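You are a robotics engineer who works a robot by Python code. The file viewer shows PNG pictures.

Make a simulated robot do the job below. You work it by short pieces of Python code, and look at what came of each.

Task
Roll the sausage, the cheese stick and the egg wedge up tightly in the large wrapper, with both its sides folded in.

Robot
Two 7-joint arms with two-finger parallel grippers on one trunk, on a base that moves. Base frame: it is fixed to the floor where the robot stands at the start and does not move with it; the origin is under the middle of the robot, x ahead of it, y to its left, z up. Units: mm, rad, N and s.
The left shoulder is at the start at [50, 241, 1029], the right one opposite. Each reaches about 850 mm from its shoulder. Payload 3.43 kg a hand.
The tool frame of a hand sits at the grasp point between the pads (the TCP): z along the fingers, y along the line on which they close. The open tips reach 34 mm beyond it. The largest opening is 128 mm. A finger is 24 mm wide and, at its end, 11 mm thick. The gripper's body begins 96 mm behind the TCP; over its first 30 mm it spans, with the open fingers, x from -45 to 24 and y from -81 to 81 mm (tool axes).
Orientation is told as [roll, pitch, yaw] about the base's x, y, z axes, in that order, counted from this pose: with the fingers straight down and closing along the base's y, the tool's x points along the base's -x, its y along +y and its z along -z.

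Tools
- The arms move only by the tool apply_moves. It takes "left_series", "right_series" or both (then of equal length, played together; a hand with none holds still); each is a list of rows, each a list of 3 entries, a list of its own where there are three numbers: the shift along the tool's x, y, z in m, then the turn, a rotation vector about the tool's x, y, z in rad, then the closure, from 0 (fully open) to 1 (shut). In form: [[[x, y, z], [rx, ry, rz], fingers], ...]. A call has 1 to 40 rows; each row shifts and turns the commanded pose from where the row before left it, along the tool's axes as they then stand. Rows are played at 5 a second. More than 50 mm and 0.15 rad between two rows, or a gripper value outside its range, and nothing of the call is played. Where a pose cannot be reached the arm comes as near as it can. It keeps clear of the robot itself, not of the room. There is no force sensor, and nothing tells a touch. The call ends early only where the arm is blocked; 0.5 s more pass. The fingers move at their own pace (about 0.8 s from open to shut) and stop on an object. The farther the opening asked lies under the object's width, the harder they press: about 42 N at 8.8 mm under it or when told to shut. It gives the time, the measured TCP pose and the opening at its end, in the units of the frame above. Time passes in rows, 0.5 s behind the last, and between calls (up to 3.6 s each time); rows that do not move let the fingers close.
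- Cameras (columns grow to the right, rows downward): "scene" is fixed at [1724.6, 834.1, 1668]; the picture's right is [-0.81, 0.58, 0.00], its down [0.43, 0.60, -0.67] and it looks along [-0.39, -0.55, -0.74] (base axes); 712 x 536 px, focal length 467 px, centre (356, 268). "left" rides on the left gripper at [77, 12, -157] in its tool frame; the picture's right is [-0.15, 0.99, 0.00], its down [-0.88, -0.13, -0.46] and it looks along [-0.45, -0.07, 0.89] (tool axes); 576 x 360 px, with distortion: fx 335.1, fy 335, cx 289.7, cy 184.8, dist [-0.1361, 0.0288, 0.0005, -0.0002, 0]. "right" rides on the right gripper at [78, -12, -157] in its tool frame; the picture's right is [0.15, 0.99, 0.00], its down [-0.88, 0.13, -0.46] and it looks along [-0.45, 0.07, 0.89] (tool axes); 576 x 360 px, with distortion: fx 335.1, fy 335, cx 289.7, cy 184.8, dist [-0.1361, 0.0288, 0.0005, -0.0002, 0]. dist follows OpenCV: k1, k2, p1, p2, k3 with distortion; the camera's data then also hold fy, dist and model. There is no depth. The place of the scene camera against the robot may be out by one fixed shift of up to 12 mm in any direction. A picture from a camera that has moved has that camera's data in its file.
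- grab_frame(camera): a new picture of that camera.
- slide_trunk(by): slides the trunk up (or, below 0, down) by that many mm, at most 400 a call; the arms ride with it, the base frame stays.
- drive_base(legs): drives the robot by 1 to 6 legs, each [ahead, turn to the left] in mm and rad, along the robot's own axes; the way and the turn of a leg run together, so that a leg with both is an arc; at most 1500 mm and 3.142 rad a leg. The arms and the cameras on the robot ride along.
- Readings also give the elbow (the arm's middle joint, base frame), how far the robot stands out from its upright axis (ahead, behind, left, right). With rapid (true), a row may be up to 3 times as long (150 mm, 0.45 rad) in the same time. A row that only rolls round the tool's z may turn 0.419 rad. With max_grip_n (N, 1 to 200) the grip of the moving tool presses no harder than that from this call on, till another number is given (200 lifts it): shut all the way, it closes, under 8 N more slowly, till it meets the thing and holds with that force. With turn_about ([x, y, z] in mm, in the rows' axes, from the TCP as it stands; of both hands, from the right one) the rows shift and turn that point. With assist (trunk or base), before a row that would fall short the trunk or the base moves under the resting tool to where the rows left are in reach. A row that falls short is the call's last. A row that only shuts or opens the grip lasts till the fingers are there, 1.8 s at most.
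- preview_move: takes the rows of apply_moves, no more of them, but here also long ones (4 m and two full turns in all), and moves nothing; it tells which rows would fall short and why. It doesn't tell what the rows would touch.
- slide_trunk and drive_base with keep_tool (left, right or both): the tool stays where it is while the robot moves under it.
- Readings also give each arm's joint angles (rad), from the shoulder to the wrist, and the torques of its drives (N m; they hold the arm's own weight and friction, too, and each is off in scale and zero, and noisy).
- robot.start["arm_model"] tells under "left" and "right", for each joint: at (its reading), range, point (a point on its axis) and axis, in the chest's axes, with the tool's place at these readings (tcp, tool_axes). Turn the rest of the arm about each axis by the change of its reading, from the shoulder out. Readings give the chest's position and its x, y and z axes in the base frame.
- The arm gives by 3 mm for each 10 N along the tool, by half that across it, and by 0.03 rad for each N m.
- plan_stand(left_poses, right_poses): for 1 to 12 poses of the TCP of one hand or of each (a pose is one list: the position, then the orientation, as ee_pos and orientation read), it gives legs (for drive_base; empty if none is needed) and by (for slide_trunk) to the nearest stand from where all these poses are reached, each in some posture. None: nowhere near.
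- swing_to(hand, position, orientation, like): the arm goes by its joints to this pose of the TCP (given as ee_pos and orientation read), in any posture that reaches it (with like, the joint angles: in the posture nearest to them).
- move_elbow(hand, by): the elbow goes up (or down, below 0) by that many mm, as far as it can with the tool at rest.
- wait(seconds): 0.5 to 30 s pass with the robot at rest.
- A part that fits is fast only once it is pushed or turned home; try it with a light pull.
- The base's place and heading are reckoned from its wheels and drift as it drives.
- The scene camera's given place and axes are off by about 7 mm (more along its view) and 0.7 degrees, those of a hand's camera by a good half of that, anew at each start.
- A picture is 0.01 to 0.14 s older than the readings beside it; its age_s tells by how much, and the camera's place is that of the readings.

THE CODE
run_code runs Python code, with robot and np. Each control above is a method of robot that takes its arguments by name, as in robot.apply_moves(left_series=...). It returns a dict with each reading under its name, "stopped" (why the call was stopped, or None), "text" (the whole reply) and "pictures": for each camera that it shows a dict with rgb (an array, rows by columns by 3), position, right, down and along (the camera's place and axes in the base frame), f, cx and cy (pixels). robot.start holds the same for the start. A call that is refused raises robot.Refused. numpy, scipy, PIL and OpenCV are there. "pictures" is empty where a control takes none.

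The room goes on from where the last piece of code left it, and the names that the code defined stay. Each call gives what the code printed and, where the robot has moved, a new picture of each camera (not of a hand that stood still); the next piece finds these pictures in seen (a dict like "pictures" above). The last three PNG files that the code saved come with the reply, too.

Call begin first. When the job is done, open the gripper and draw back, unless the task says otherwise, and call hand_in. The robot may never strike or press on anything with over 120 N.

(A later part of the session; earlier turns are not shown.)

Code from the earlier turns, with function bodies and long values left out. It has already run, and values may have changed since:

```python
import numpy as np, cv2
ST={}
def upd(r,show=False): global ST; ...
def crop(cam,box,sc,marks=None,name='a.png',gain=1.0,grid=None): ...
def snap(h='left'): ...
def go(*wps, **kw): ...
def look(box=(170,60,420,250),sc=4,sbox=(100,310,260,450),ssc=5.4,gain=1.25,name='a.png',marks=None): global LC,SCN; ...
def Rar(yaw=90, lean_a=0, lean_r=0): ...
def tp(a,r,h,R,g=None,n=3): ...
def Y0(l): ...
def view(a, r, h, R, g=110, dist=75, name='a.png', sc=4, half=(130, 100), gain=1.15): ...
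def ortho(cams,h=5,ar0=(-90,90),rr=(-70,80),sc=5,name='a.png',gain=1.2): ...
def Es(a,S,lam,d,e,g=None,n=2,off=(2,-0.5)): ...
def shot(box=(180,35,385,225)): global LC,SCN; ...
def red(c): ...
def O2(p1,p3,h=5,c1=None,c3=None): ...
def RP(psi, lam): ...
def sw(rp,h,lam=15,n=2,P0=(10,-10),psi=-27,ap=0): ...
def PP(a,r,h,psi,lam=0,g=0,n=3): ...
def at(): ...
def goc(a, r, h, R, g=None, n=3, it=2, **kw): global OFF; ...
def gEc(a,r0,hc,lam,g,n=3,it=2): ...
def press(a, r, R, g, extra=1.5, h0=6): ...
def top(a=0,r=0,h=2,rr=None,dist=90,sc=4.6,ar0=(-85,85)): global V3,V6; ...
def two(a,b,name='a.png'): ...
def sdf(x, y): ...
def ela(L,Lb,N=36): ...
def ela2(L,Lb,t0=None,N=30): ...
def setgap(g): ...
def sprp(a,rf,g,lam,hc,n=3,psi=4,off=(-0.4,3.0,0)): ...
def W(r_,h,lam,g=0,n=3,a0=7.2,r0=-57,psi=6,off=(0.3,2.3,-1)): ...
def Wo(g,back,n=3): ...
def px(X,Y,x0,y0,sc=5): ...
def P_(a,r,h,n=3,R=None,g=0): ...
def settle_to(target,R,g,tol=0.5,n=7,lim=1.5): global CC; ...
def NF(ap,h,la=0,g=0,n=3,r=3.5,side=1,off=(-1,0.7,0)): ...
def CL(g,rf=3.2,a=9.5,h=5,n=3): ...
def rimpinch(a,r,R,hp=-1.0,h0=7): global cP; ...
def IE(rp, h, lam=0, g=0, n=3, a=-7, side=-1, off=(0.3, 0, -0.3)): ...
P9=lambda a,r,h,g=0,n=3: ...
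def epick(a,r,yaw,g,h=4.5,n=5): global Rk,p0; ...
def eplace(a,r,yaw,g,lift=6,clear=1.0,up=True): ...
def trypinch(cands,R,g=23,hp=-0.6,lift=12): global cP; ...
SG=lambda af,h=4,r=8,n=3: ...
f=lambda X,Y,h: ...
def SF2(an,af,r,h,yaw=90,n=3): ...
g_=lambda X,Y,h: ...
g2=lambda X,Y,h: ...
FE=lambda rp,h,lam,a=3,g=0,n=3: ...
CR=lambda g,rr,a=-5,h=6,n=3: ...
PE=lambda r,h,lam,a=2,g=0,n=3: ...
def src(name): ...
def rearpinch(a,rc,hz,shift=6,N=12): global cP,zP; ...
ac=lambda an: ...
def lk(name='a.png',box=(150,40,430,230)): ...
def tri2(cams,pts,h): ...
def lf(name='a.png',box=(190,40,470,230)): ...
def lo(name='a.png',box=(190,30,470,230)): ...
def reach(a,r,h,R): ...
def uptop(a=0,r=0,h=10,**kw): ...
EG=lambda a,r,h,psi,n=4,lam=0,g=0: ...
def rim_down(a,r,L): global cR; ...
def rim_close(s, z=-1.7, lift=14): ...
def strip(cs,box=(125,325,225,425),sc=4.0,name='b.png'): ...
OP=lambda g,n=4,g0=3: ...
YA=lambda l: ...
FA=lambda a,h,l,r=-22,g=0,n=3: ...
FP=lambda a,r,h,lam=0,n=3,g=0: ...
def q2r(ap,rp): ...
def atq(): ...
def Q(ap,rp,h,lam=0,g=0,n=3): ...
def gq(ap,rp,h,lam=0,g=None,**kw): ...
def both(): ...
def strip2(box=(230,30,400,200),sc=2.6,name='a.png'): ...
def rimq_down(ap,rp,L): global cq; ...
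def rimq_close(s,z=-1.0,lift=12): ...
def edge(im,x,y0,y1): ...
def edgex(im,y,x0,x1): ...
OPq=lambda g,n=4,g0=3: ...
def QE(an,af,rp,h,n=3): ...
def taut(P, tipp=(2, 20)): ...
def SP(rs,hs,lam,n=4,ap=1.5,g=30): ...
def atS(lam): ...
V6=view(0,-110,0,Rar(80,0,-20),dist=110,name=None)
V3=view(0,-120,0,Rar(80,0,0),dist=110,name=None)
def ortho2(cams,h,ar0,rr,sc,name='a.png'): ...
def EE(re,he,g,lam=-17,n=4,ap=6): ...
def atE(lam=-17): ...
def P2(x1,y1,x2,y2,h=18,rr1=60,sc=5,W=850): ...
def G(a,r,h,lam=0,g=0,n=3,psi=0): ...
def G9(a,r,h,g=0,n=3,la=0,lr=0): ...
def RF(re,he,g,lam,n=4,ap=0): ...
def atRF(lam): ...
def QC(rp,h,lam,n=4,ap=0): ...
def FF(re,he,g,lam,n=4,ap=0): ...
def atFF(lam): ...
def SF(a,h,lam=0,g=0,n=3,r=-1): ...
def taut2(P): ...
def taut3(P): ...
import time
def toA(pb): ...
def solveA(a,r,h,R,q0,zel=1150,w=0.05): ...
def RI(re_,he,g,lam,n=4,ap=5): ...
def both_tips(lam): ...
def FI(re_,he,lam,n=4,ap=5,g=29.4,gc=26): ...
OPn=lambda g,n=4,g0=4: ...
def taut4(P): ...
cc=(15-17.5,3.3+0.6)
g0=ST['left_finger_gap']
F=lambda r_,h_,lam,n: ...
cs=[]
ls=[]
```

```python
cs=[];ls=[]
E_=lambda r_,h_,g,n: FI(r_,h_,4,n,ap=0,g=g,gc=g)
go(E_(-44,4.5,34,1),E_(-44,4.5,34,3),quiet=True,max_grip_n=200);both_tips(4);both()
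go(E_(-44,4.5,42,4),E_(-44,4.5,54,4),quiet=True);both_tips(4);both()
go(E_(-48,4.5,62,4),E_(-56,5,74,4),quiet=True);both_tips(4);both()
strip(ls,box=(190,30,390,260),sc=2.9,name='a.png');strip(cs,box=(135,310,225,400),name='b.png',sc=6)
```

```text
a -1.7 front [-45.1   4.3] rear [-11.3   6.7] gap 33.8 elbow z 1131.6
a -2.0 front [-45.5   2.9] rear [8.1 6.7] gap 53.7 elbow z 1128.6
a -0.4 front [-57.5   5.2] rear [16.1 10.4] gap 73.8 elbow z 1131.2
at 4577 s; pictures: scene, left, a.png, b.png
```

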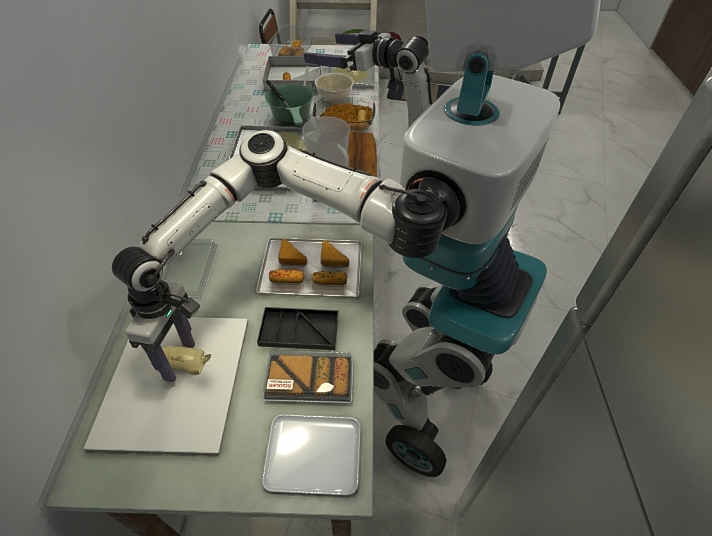

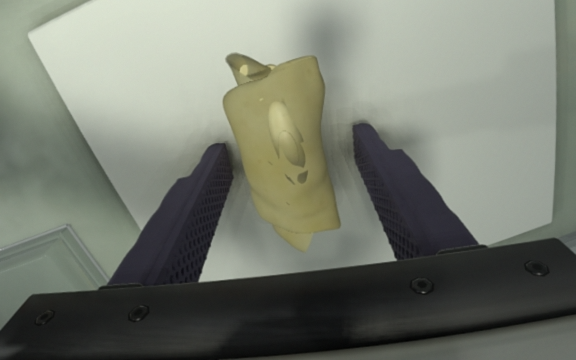

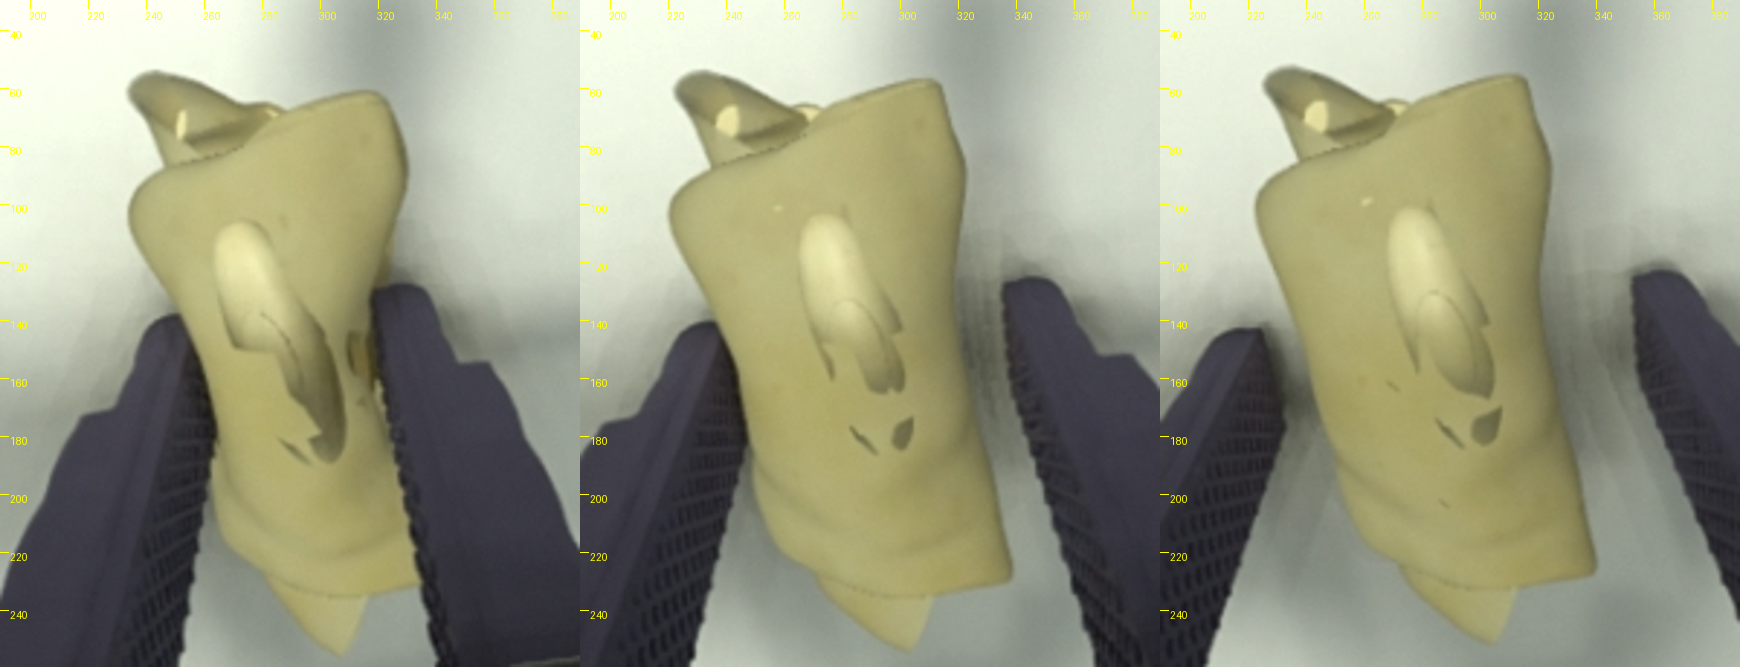

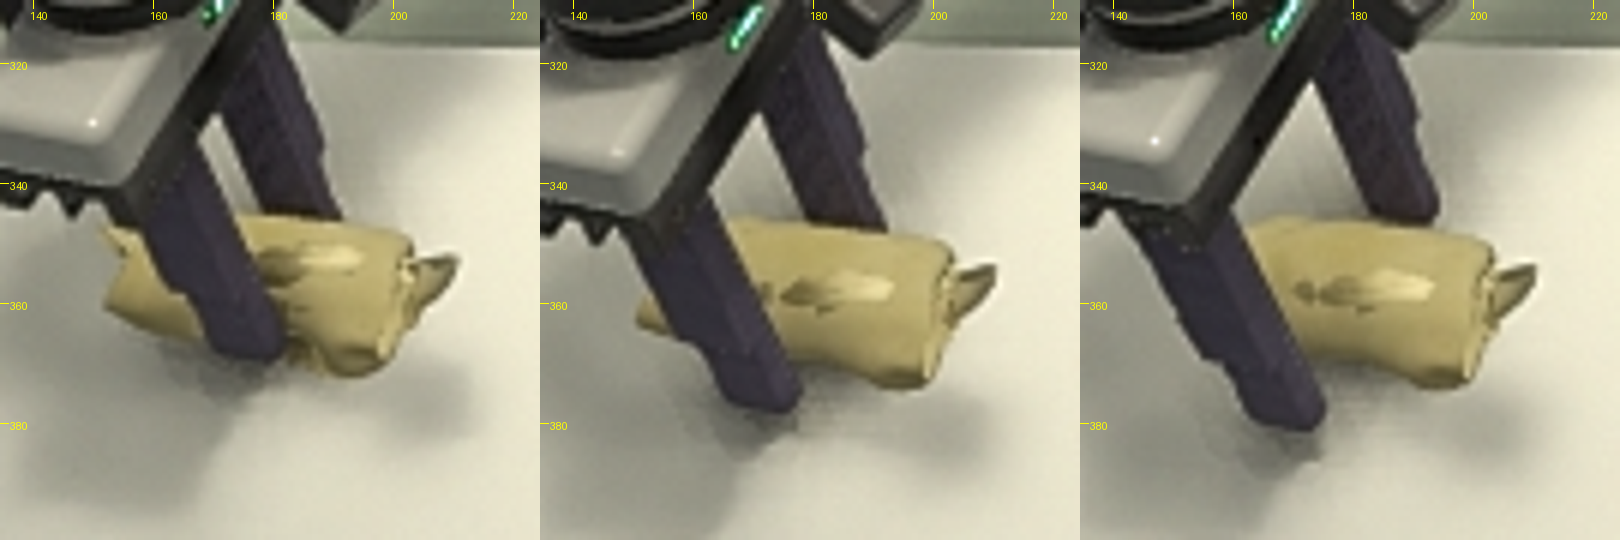

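```python
go(E_(-58,20,76,3),E_(-58,50,76,3),quiet=True)
uptop(2,-40,h=12,rr=(-100,20),ar0=(-85,85),sc=5);print(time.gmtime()[3:5])
```

```text
(10, 1)
at 4586 s; pictures: scene, left, a.png
```

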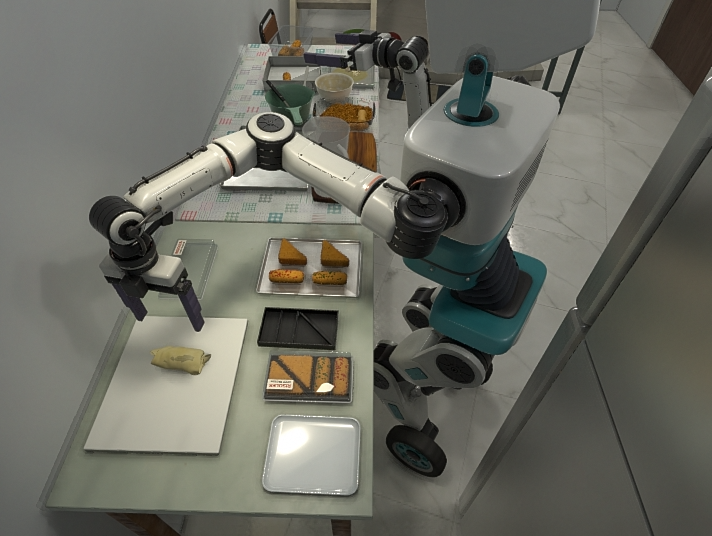

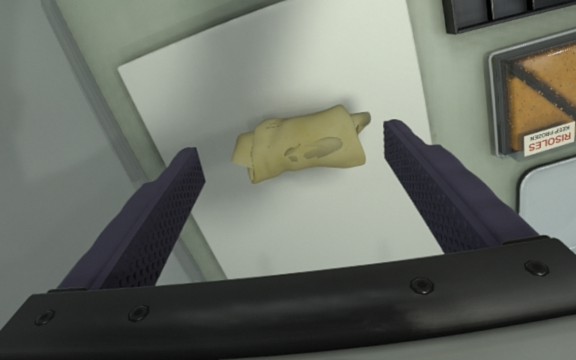

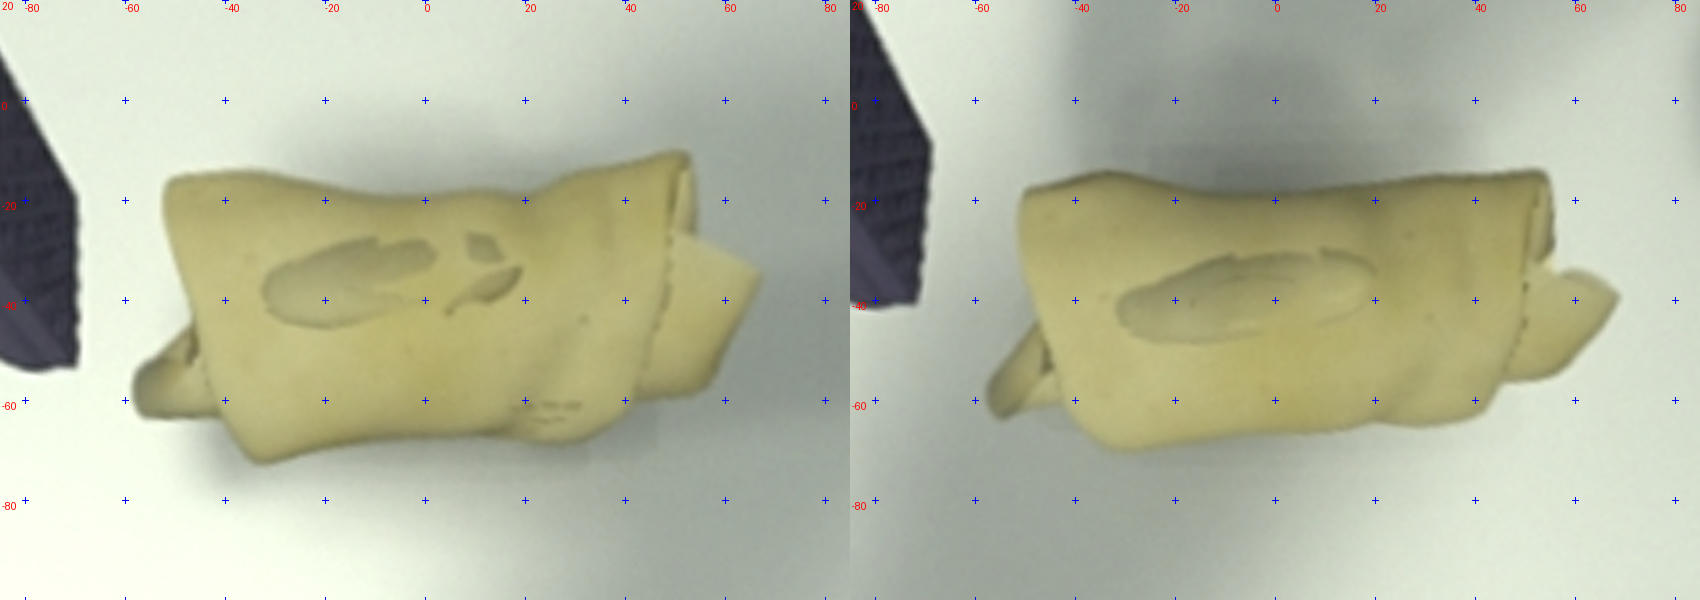

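```python
T3_,T6_=V3,V6
F1=view(4,-45,12,Rar(90,0,30),g=110,dist=60,name='a.png',sc=5,half=(110,70));print(ST['left_elbow'])
go(tp(0,-40,110,Rar(90,0,0),110,6),quiet=True,astep=0.14)
go(tp(0,-40,110,Rar(0,0,0),110,6),quiet=True,astep=0.14)
N1=view(-25,-42,12,Rar(0,48,0),g=110,dist=60,name='b.png',sc=6,half=(80,70));print(ST['left_elbow'])
go(tp(0,-40,110,Rar(0,0,0),110,7),quiet=True,astep=0.14);print(ST['left_elbow'])
```

```text
[1321.9, 149.7, 959.6]
[1445.2, 144.6, 1089.3]
[1441.3, 142.1, 1136.8]
at 4597 s; pictures: scene, left, a.png, b.png
```

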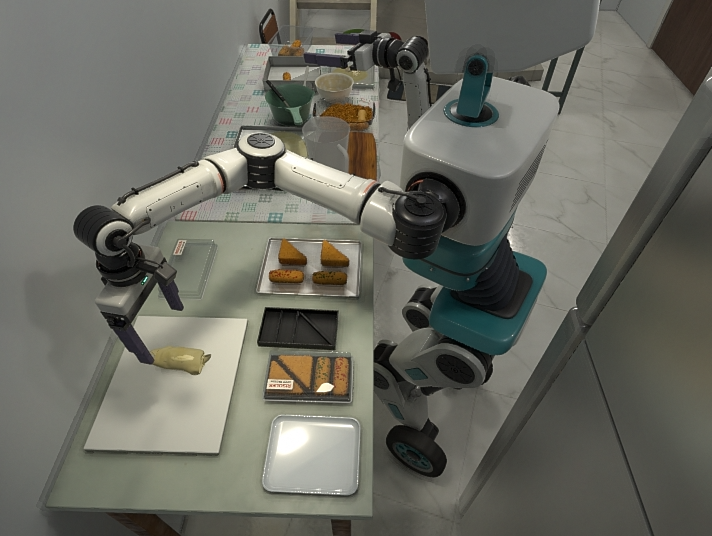

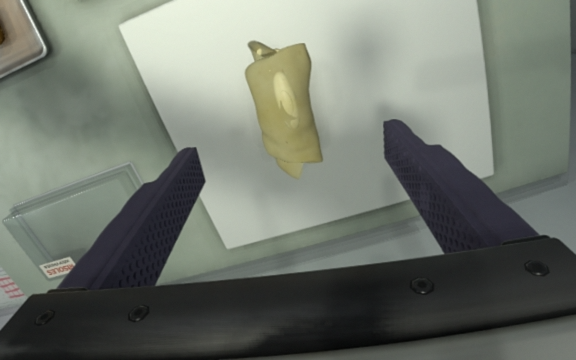

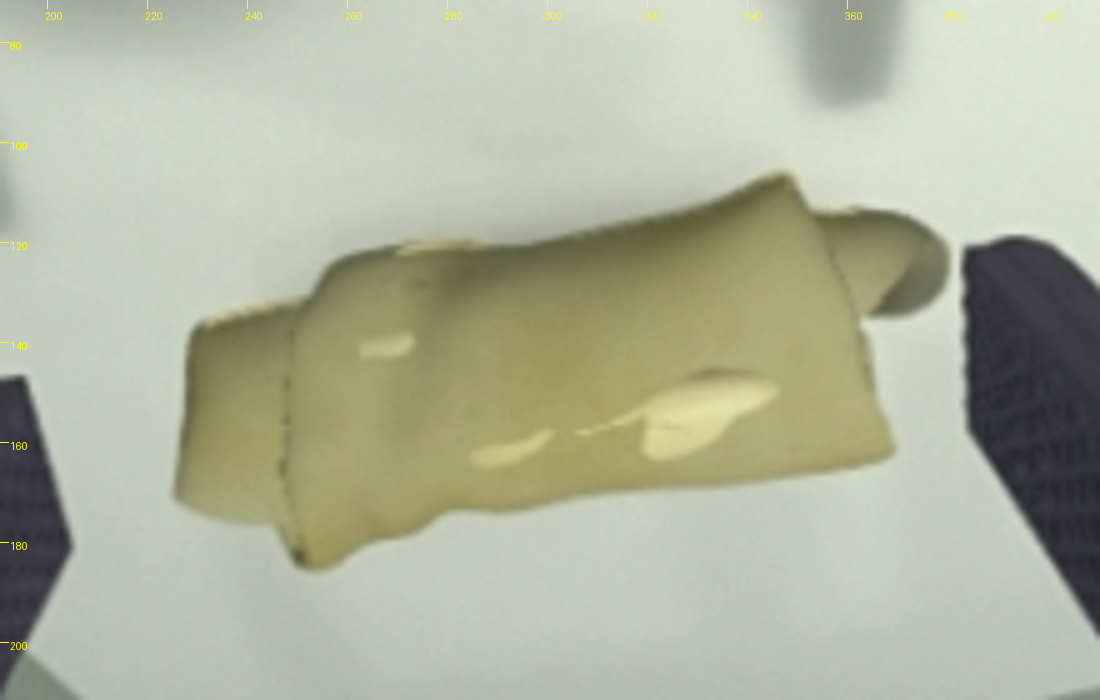

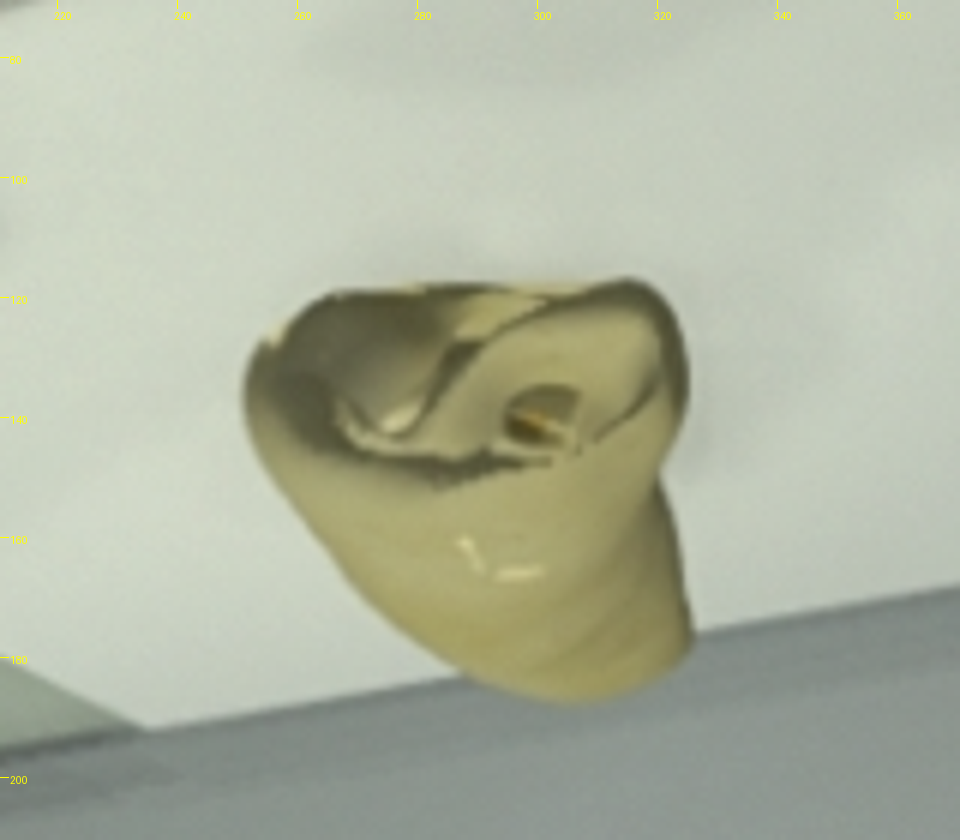

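```python
crop(N1,(270,110,330,165),14,name='c.png',gain=1.3,grid=10)
N2=view(-40,-38,12,Rar(0,35,-12),g=110,dist=25,name='a.png',sc=6,half=(80,70));print(ST['left_elbow'])
N3=view(-40,-38,12,Rar(0,55,0),g=110,dist=40,name='b.png',sc=6,half=(80,70));print(ST['left_elbow'])
go(tp(0,-40,110,Rar(0,0,0),110,8),quiet=True,astep=0.14);print(ST['left_elbow'])
```

```text
[1469.7, 157.9, 1122.6]
[1483.6, 164.5, 1102.0]
[1435.7, 144.1, 1160.8]
at 4601 s; pictures: scene, c.png, a.png, b.png
```

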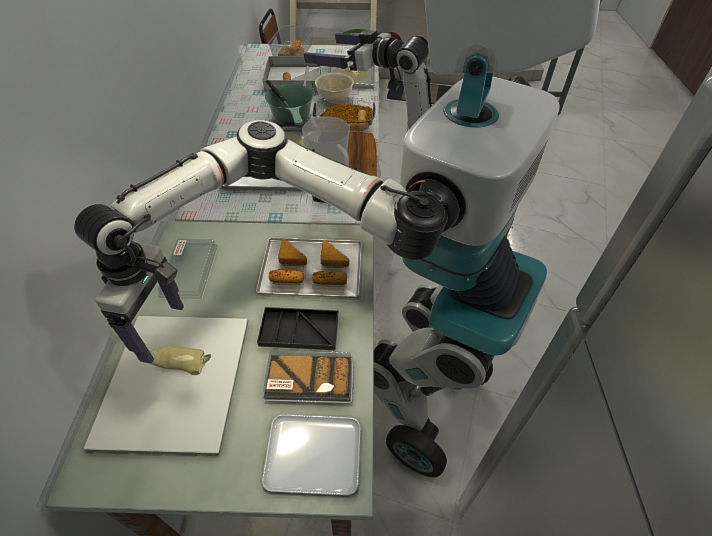

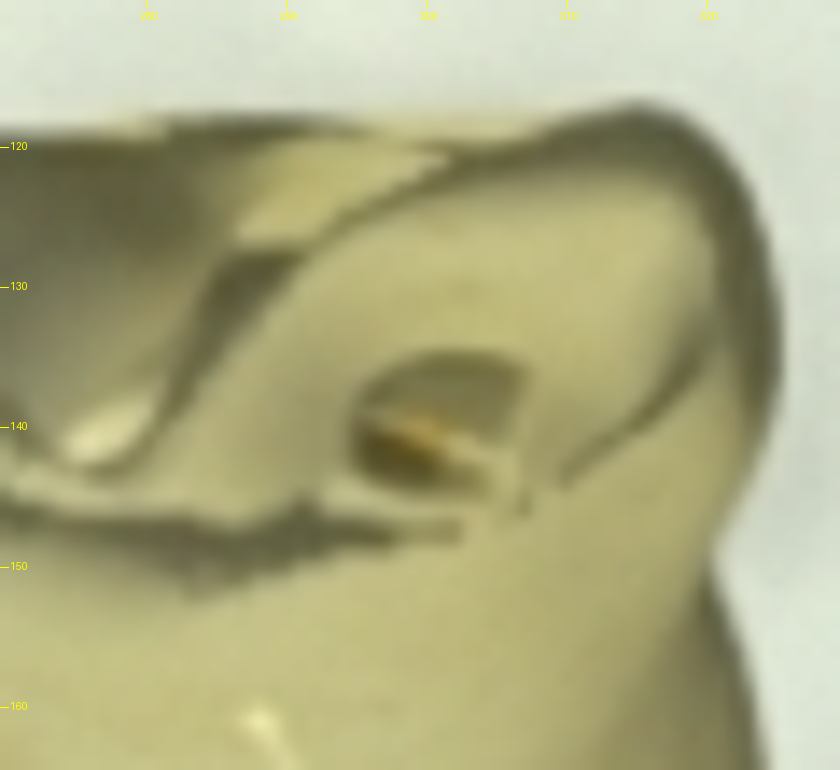

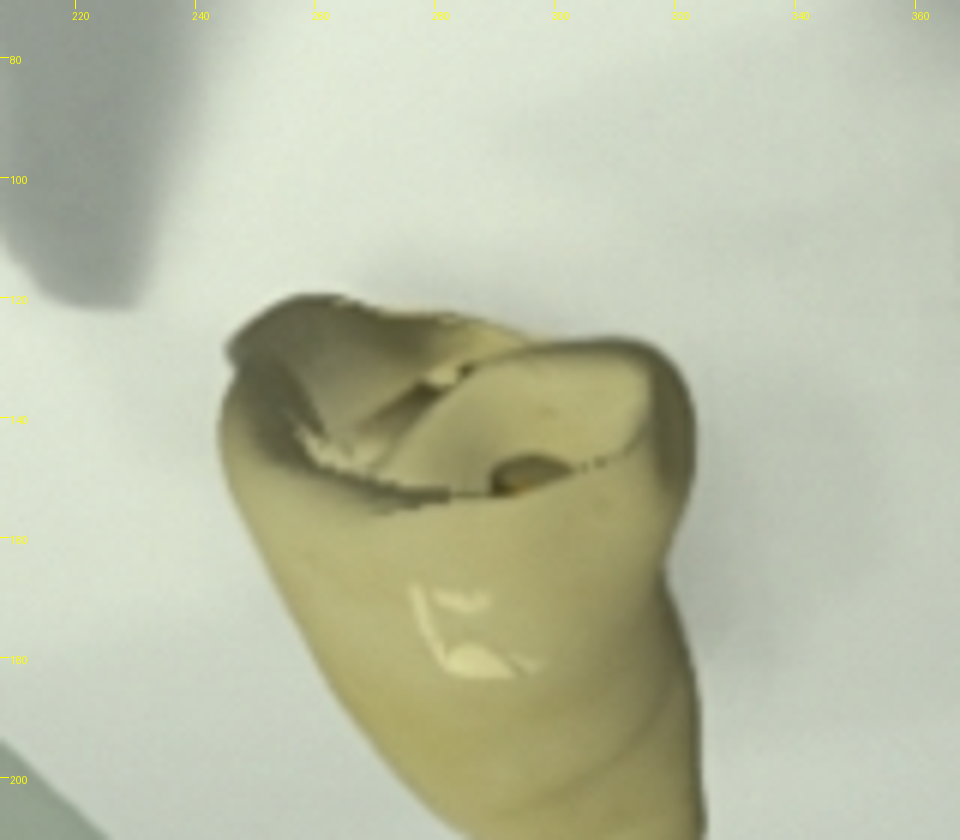

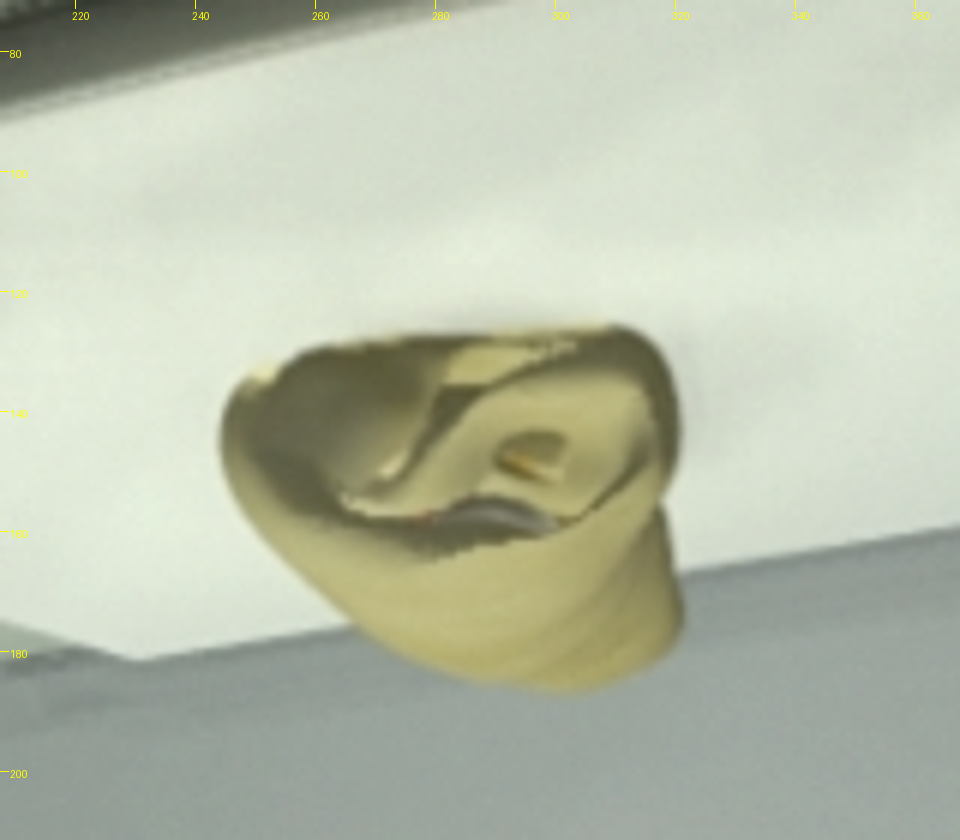

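```python
for nm,p in {'near ear':[(-58.5,-57),(-57.5,-59)],'near ear base':[(-47,-45),(-47.5,-44.5)],'far ear':[(67.5,-35),(68.5,-39)],'far pouch front':[(56,-58),(57,-54)],'near front corner':[(-33,-72),(-32,-70)],'far rear':[(52,-11),(53,-15)],'near rear':[(-51,-16),(-50,-18.5)]}.items():
    print(nm,tri2([T3_,T6_],p,12))
O=np.array([4.,-46.]);PSI=5.0
RE=Rar(90+PSI,0,0)
x=q2r(0,0)
go(tp(x[0],x[1],80,RE,127,8),quiet=True,astep=0.14,max_grip_n=200);setgap(127.5)
goc(x[0],x[1],40,RE,127.5,n=4,it=2)
goc(x[0],x[1],26,RE,127.5,n=4,it=2)
print(atq(),ST['left_elbow'])
look(box=(130,40,450,230),sc=3.2,sbox=(125,305,235,405),ssc=6)
```

```text
near ear [-57.1 -58.3  16.3]
near ear base [-47.4 -44.6  10.9]
far ear [ 66.  -38.2  20.3]
far pouch front [ 58.2 -55.3   3.1]
near front corner [-33.  -70.9   7.6]
far rear [ 51.  -14.9  20.2]
near rear [-49.6 -18.4  17.2]
gap set 127.3
at [  5.1 -46.4  41.6] off [5.  1.9 3.4] gap 127.3
at [  4.5 -46.3  26.8] off [4.6 3.2 2.7] gap 127.3
[ 0.5 -0.3 26.8] [1427.6, 134.0, 1102.7]
at 4608 s; pictures: scene, left, a.png
```

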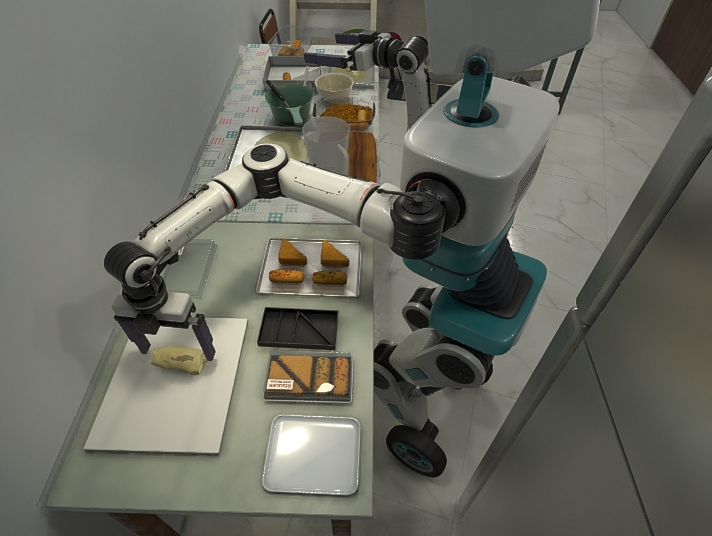

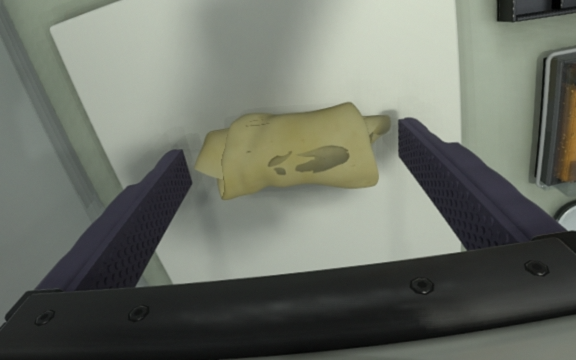

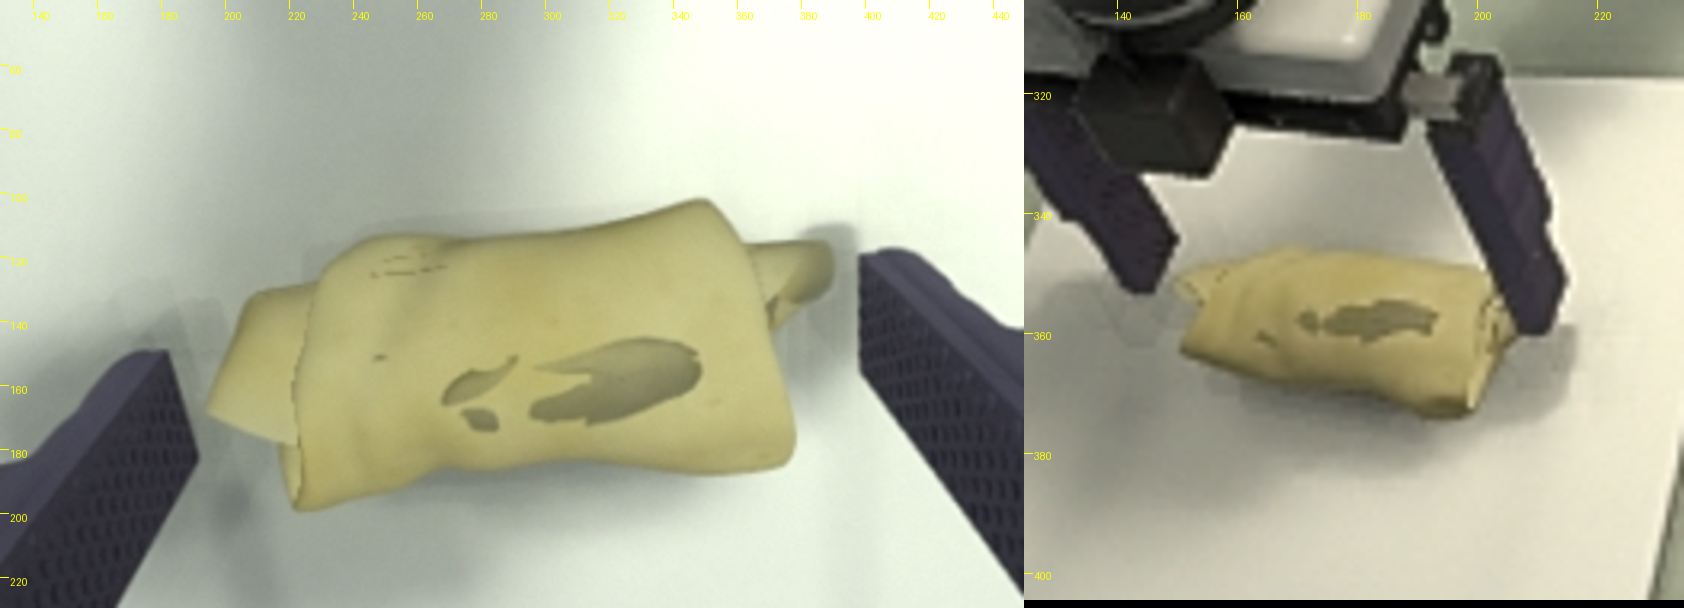

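```python
cs=[];ls=[]
go(QE(-63.5,63.8,-1,14,3),QE(-63.5,63.8,-1,5,3),quiet=True);print(atq(),ST['left_finger_gap'])
go(QE(-56,56,-1,5,4),quiet=True,max_grip_n=10);print(atq(),ST['left_finger_gap']);both()
go(QE(-51,50,-1,5,4),quiet=True,max_grip_n=10);print(atq(),ST['left_finger_gap']);both()
strip(ls,box=(170,80,420,230),sc=3.5,name='a.png');strip(cs,box=(130,315,225,395),name='b.png',sc=7)
```

```text
[ 0.2 -1.4  5.6] 127.3
[ 0.3 -1.4  5.4] 112.0
[-1.3 -2.3  5.5] 100.1
at 4617 s; pictures: scene, left, a.png, b.png
```

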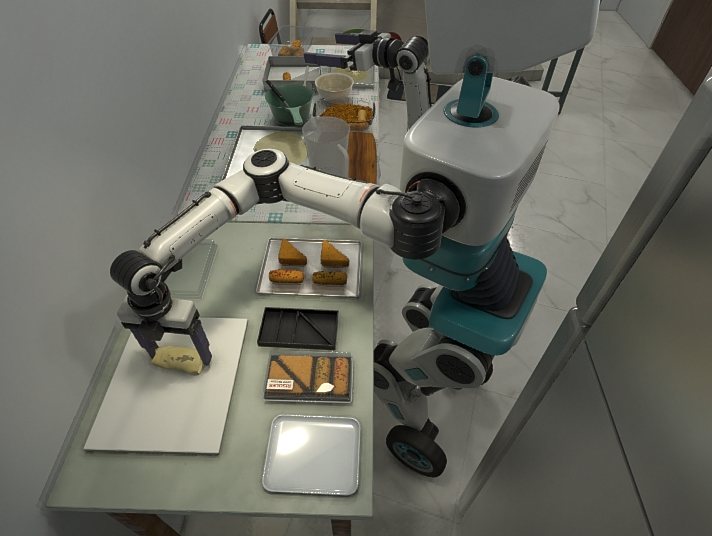

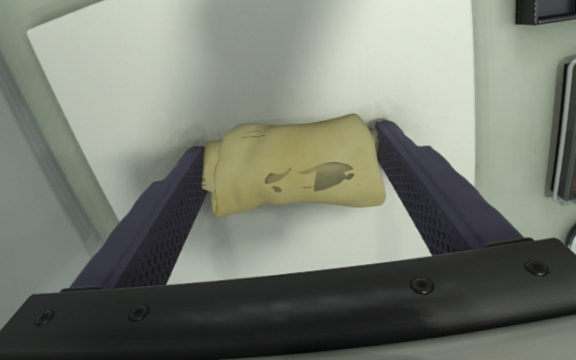

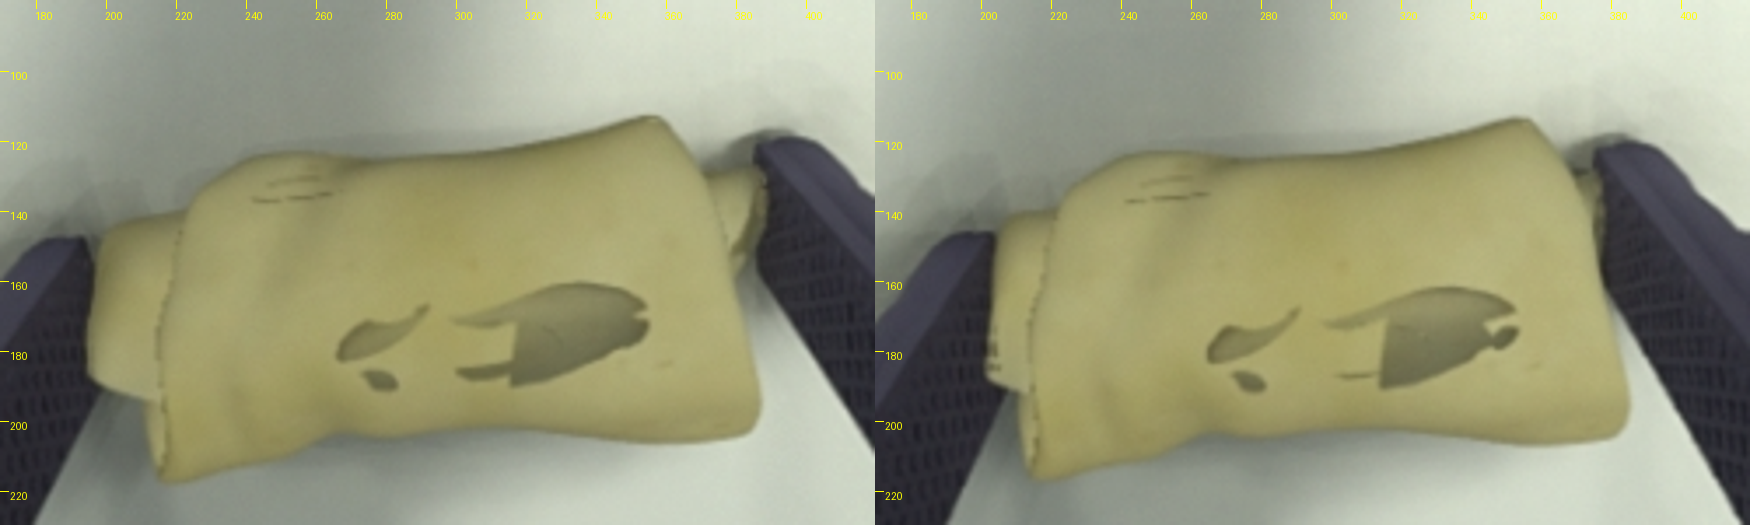

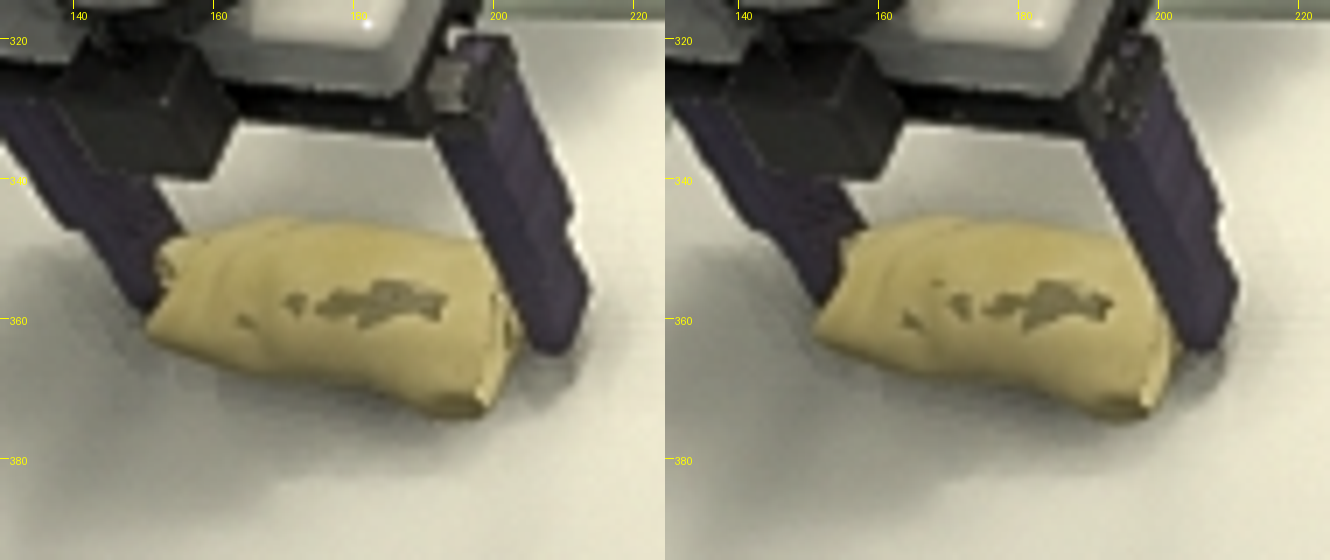

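```python
cs=[];ls=[]
go(QE(-47.5,45.5,-1,5,4),quiet=True,max_grip_n=10);print(atq(),ST['left_finger_gap']);both()
upd(robot.wait(seconds=20));print(ST['left_finger_gap'])
go(QE(-54,53,-1,5,4),QE(-63.5,63.5,-1,5,5),quiet=True,max_grip_n=200);print(atq(),ST['left_finger_gap']);both()
strip(ls,box=(170,80,420,230),sc=3.5,name='a.png');strip(cs,box=(130,315,225,395),name='b.png',sc=7)
```

```text
[-1.3 -2.3  5.5] 92.2
92.2
[-0.4 -0.8  5.2] 127.5
at 4641 s; pictures: scene, left, a.png, b.png
```

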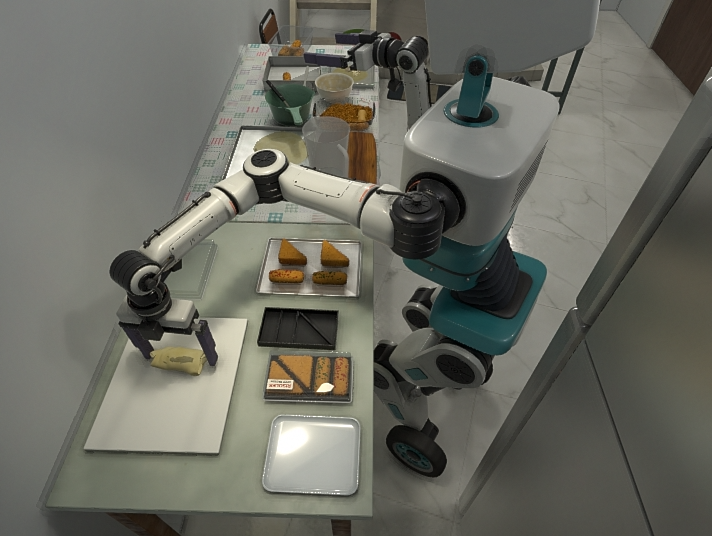

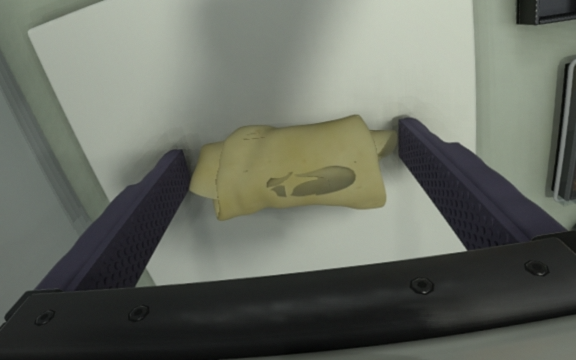

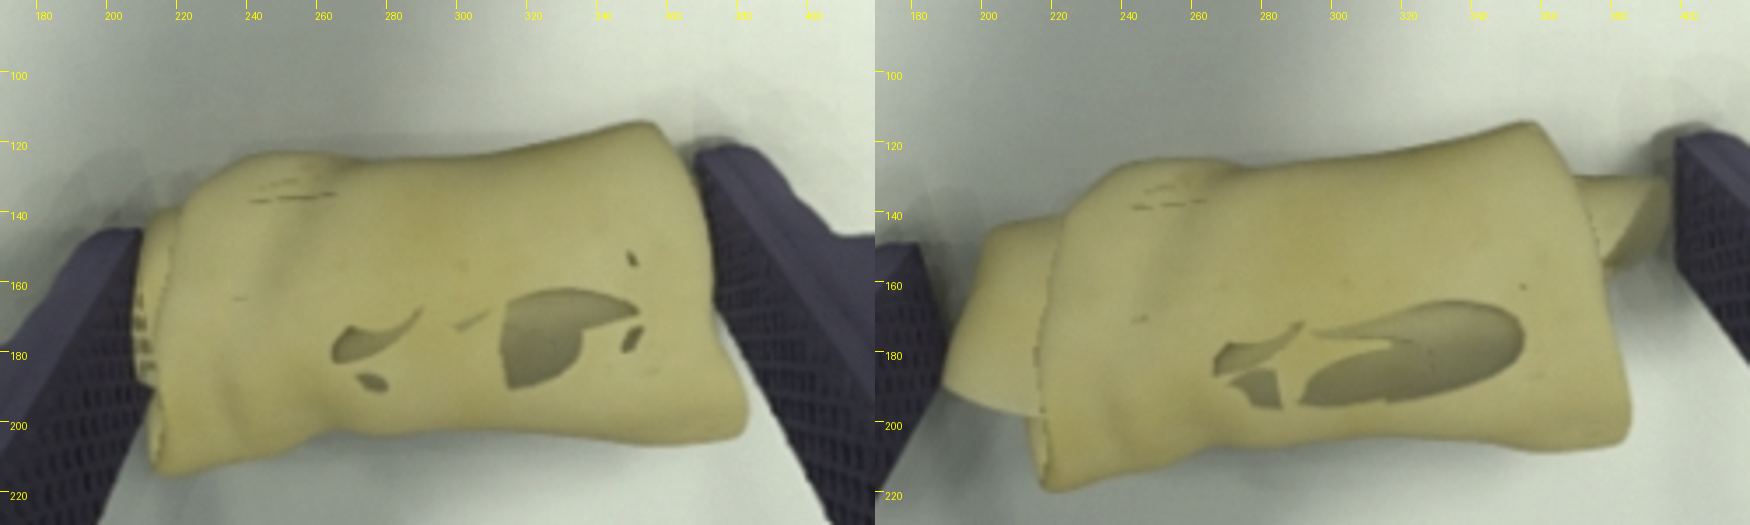

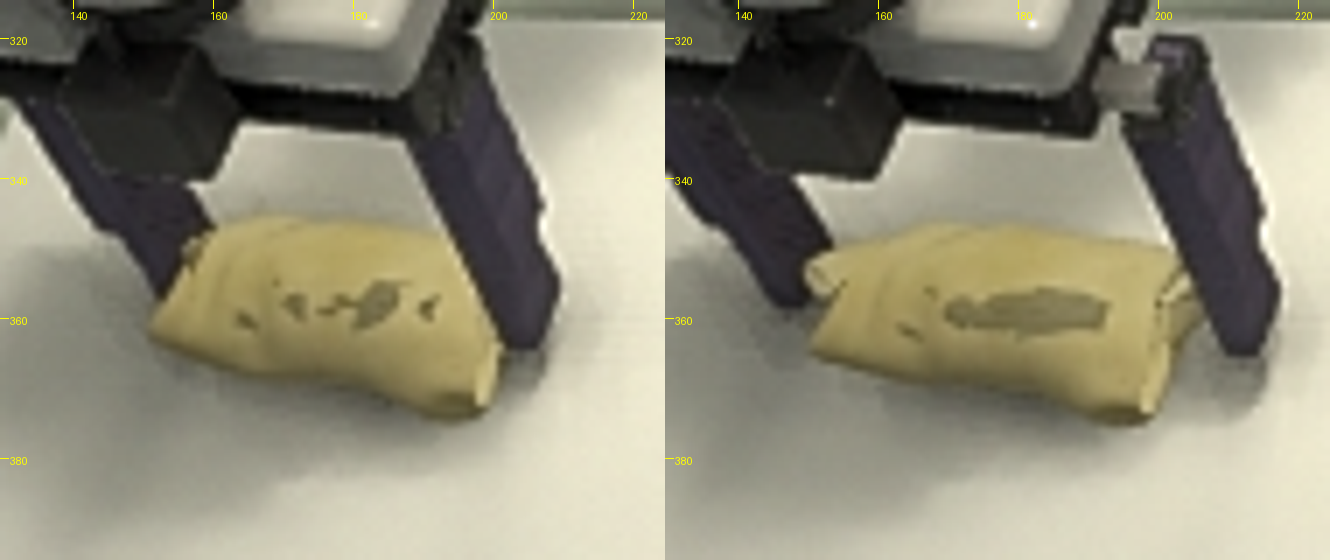

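```python
go(QE(-63.7,63.7,-1,45,5),quiet=True)
uptop(2,-40,h=12,rr=(-100,20),ar0=(-85,85),sc=5)
Va=V3
upd(robot.wait(seconds=30));upd(robot.wait(seconds=30))
Vb=snap()
ortho([Va,Vb],h=12,rr=(-100,20),ar0=(-85,85),sc=5,name='b.png')
def msk(c):
    im=c['rgb'].astype(float)[90:200,215:385];return (im[...,0]-im[...,2])>35
a_,b_=msk(Va),msk(Vb);print(a_.sum(),b_.sum(),(a_^b_).sum())
```

```text
6390 6301 229
at 4707 s; pictures: scene, left, a.png, b.png
```

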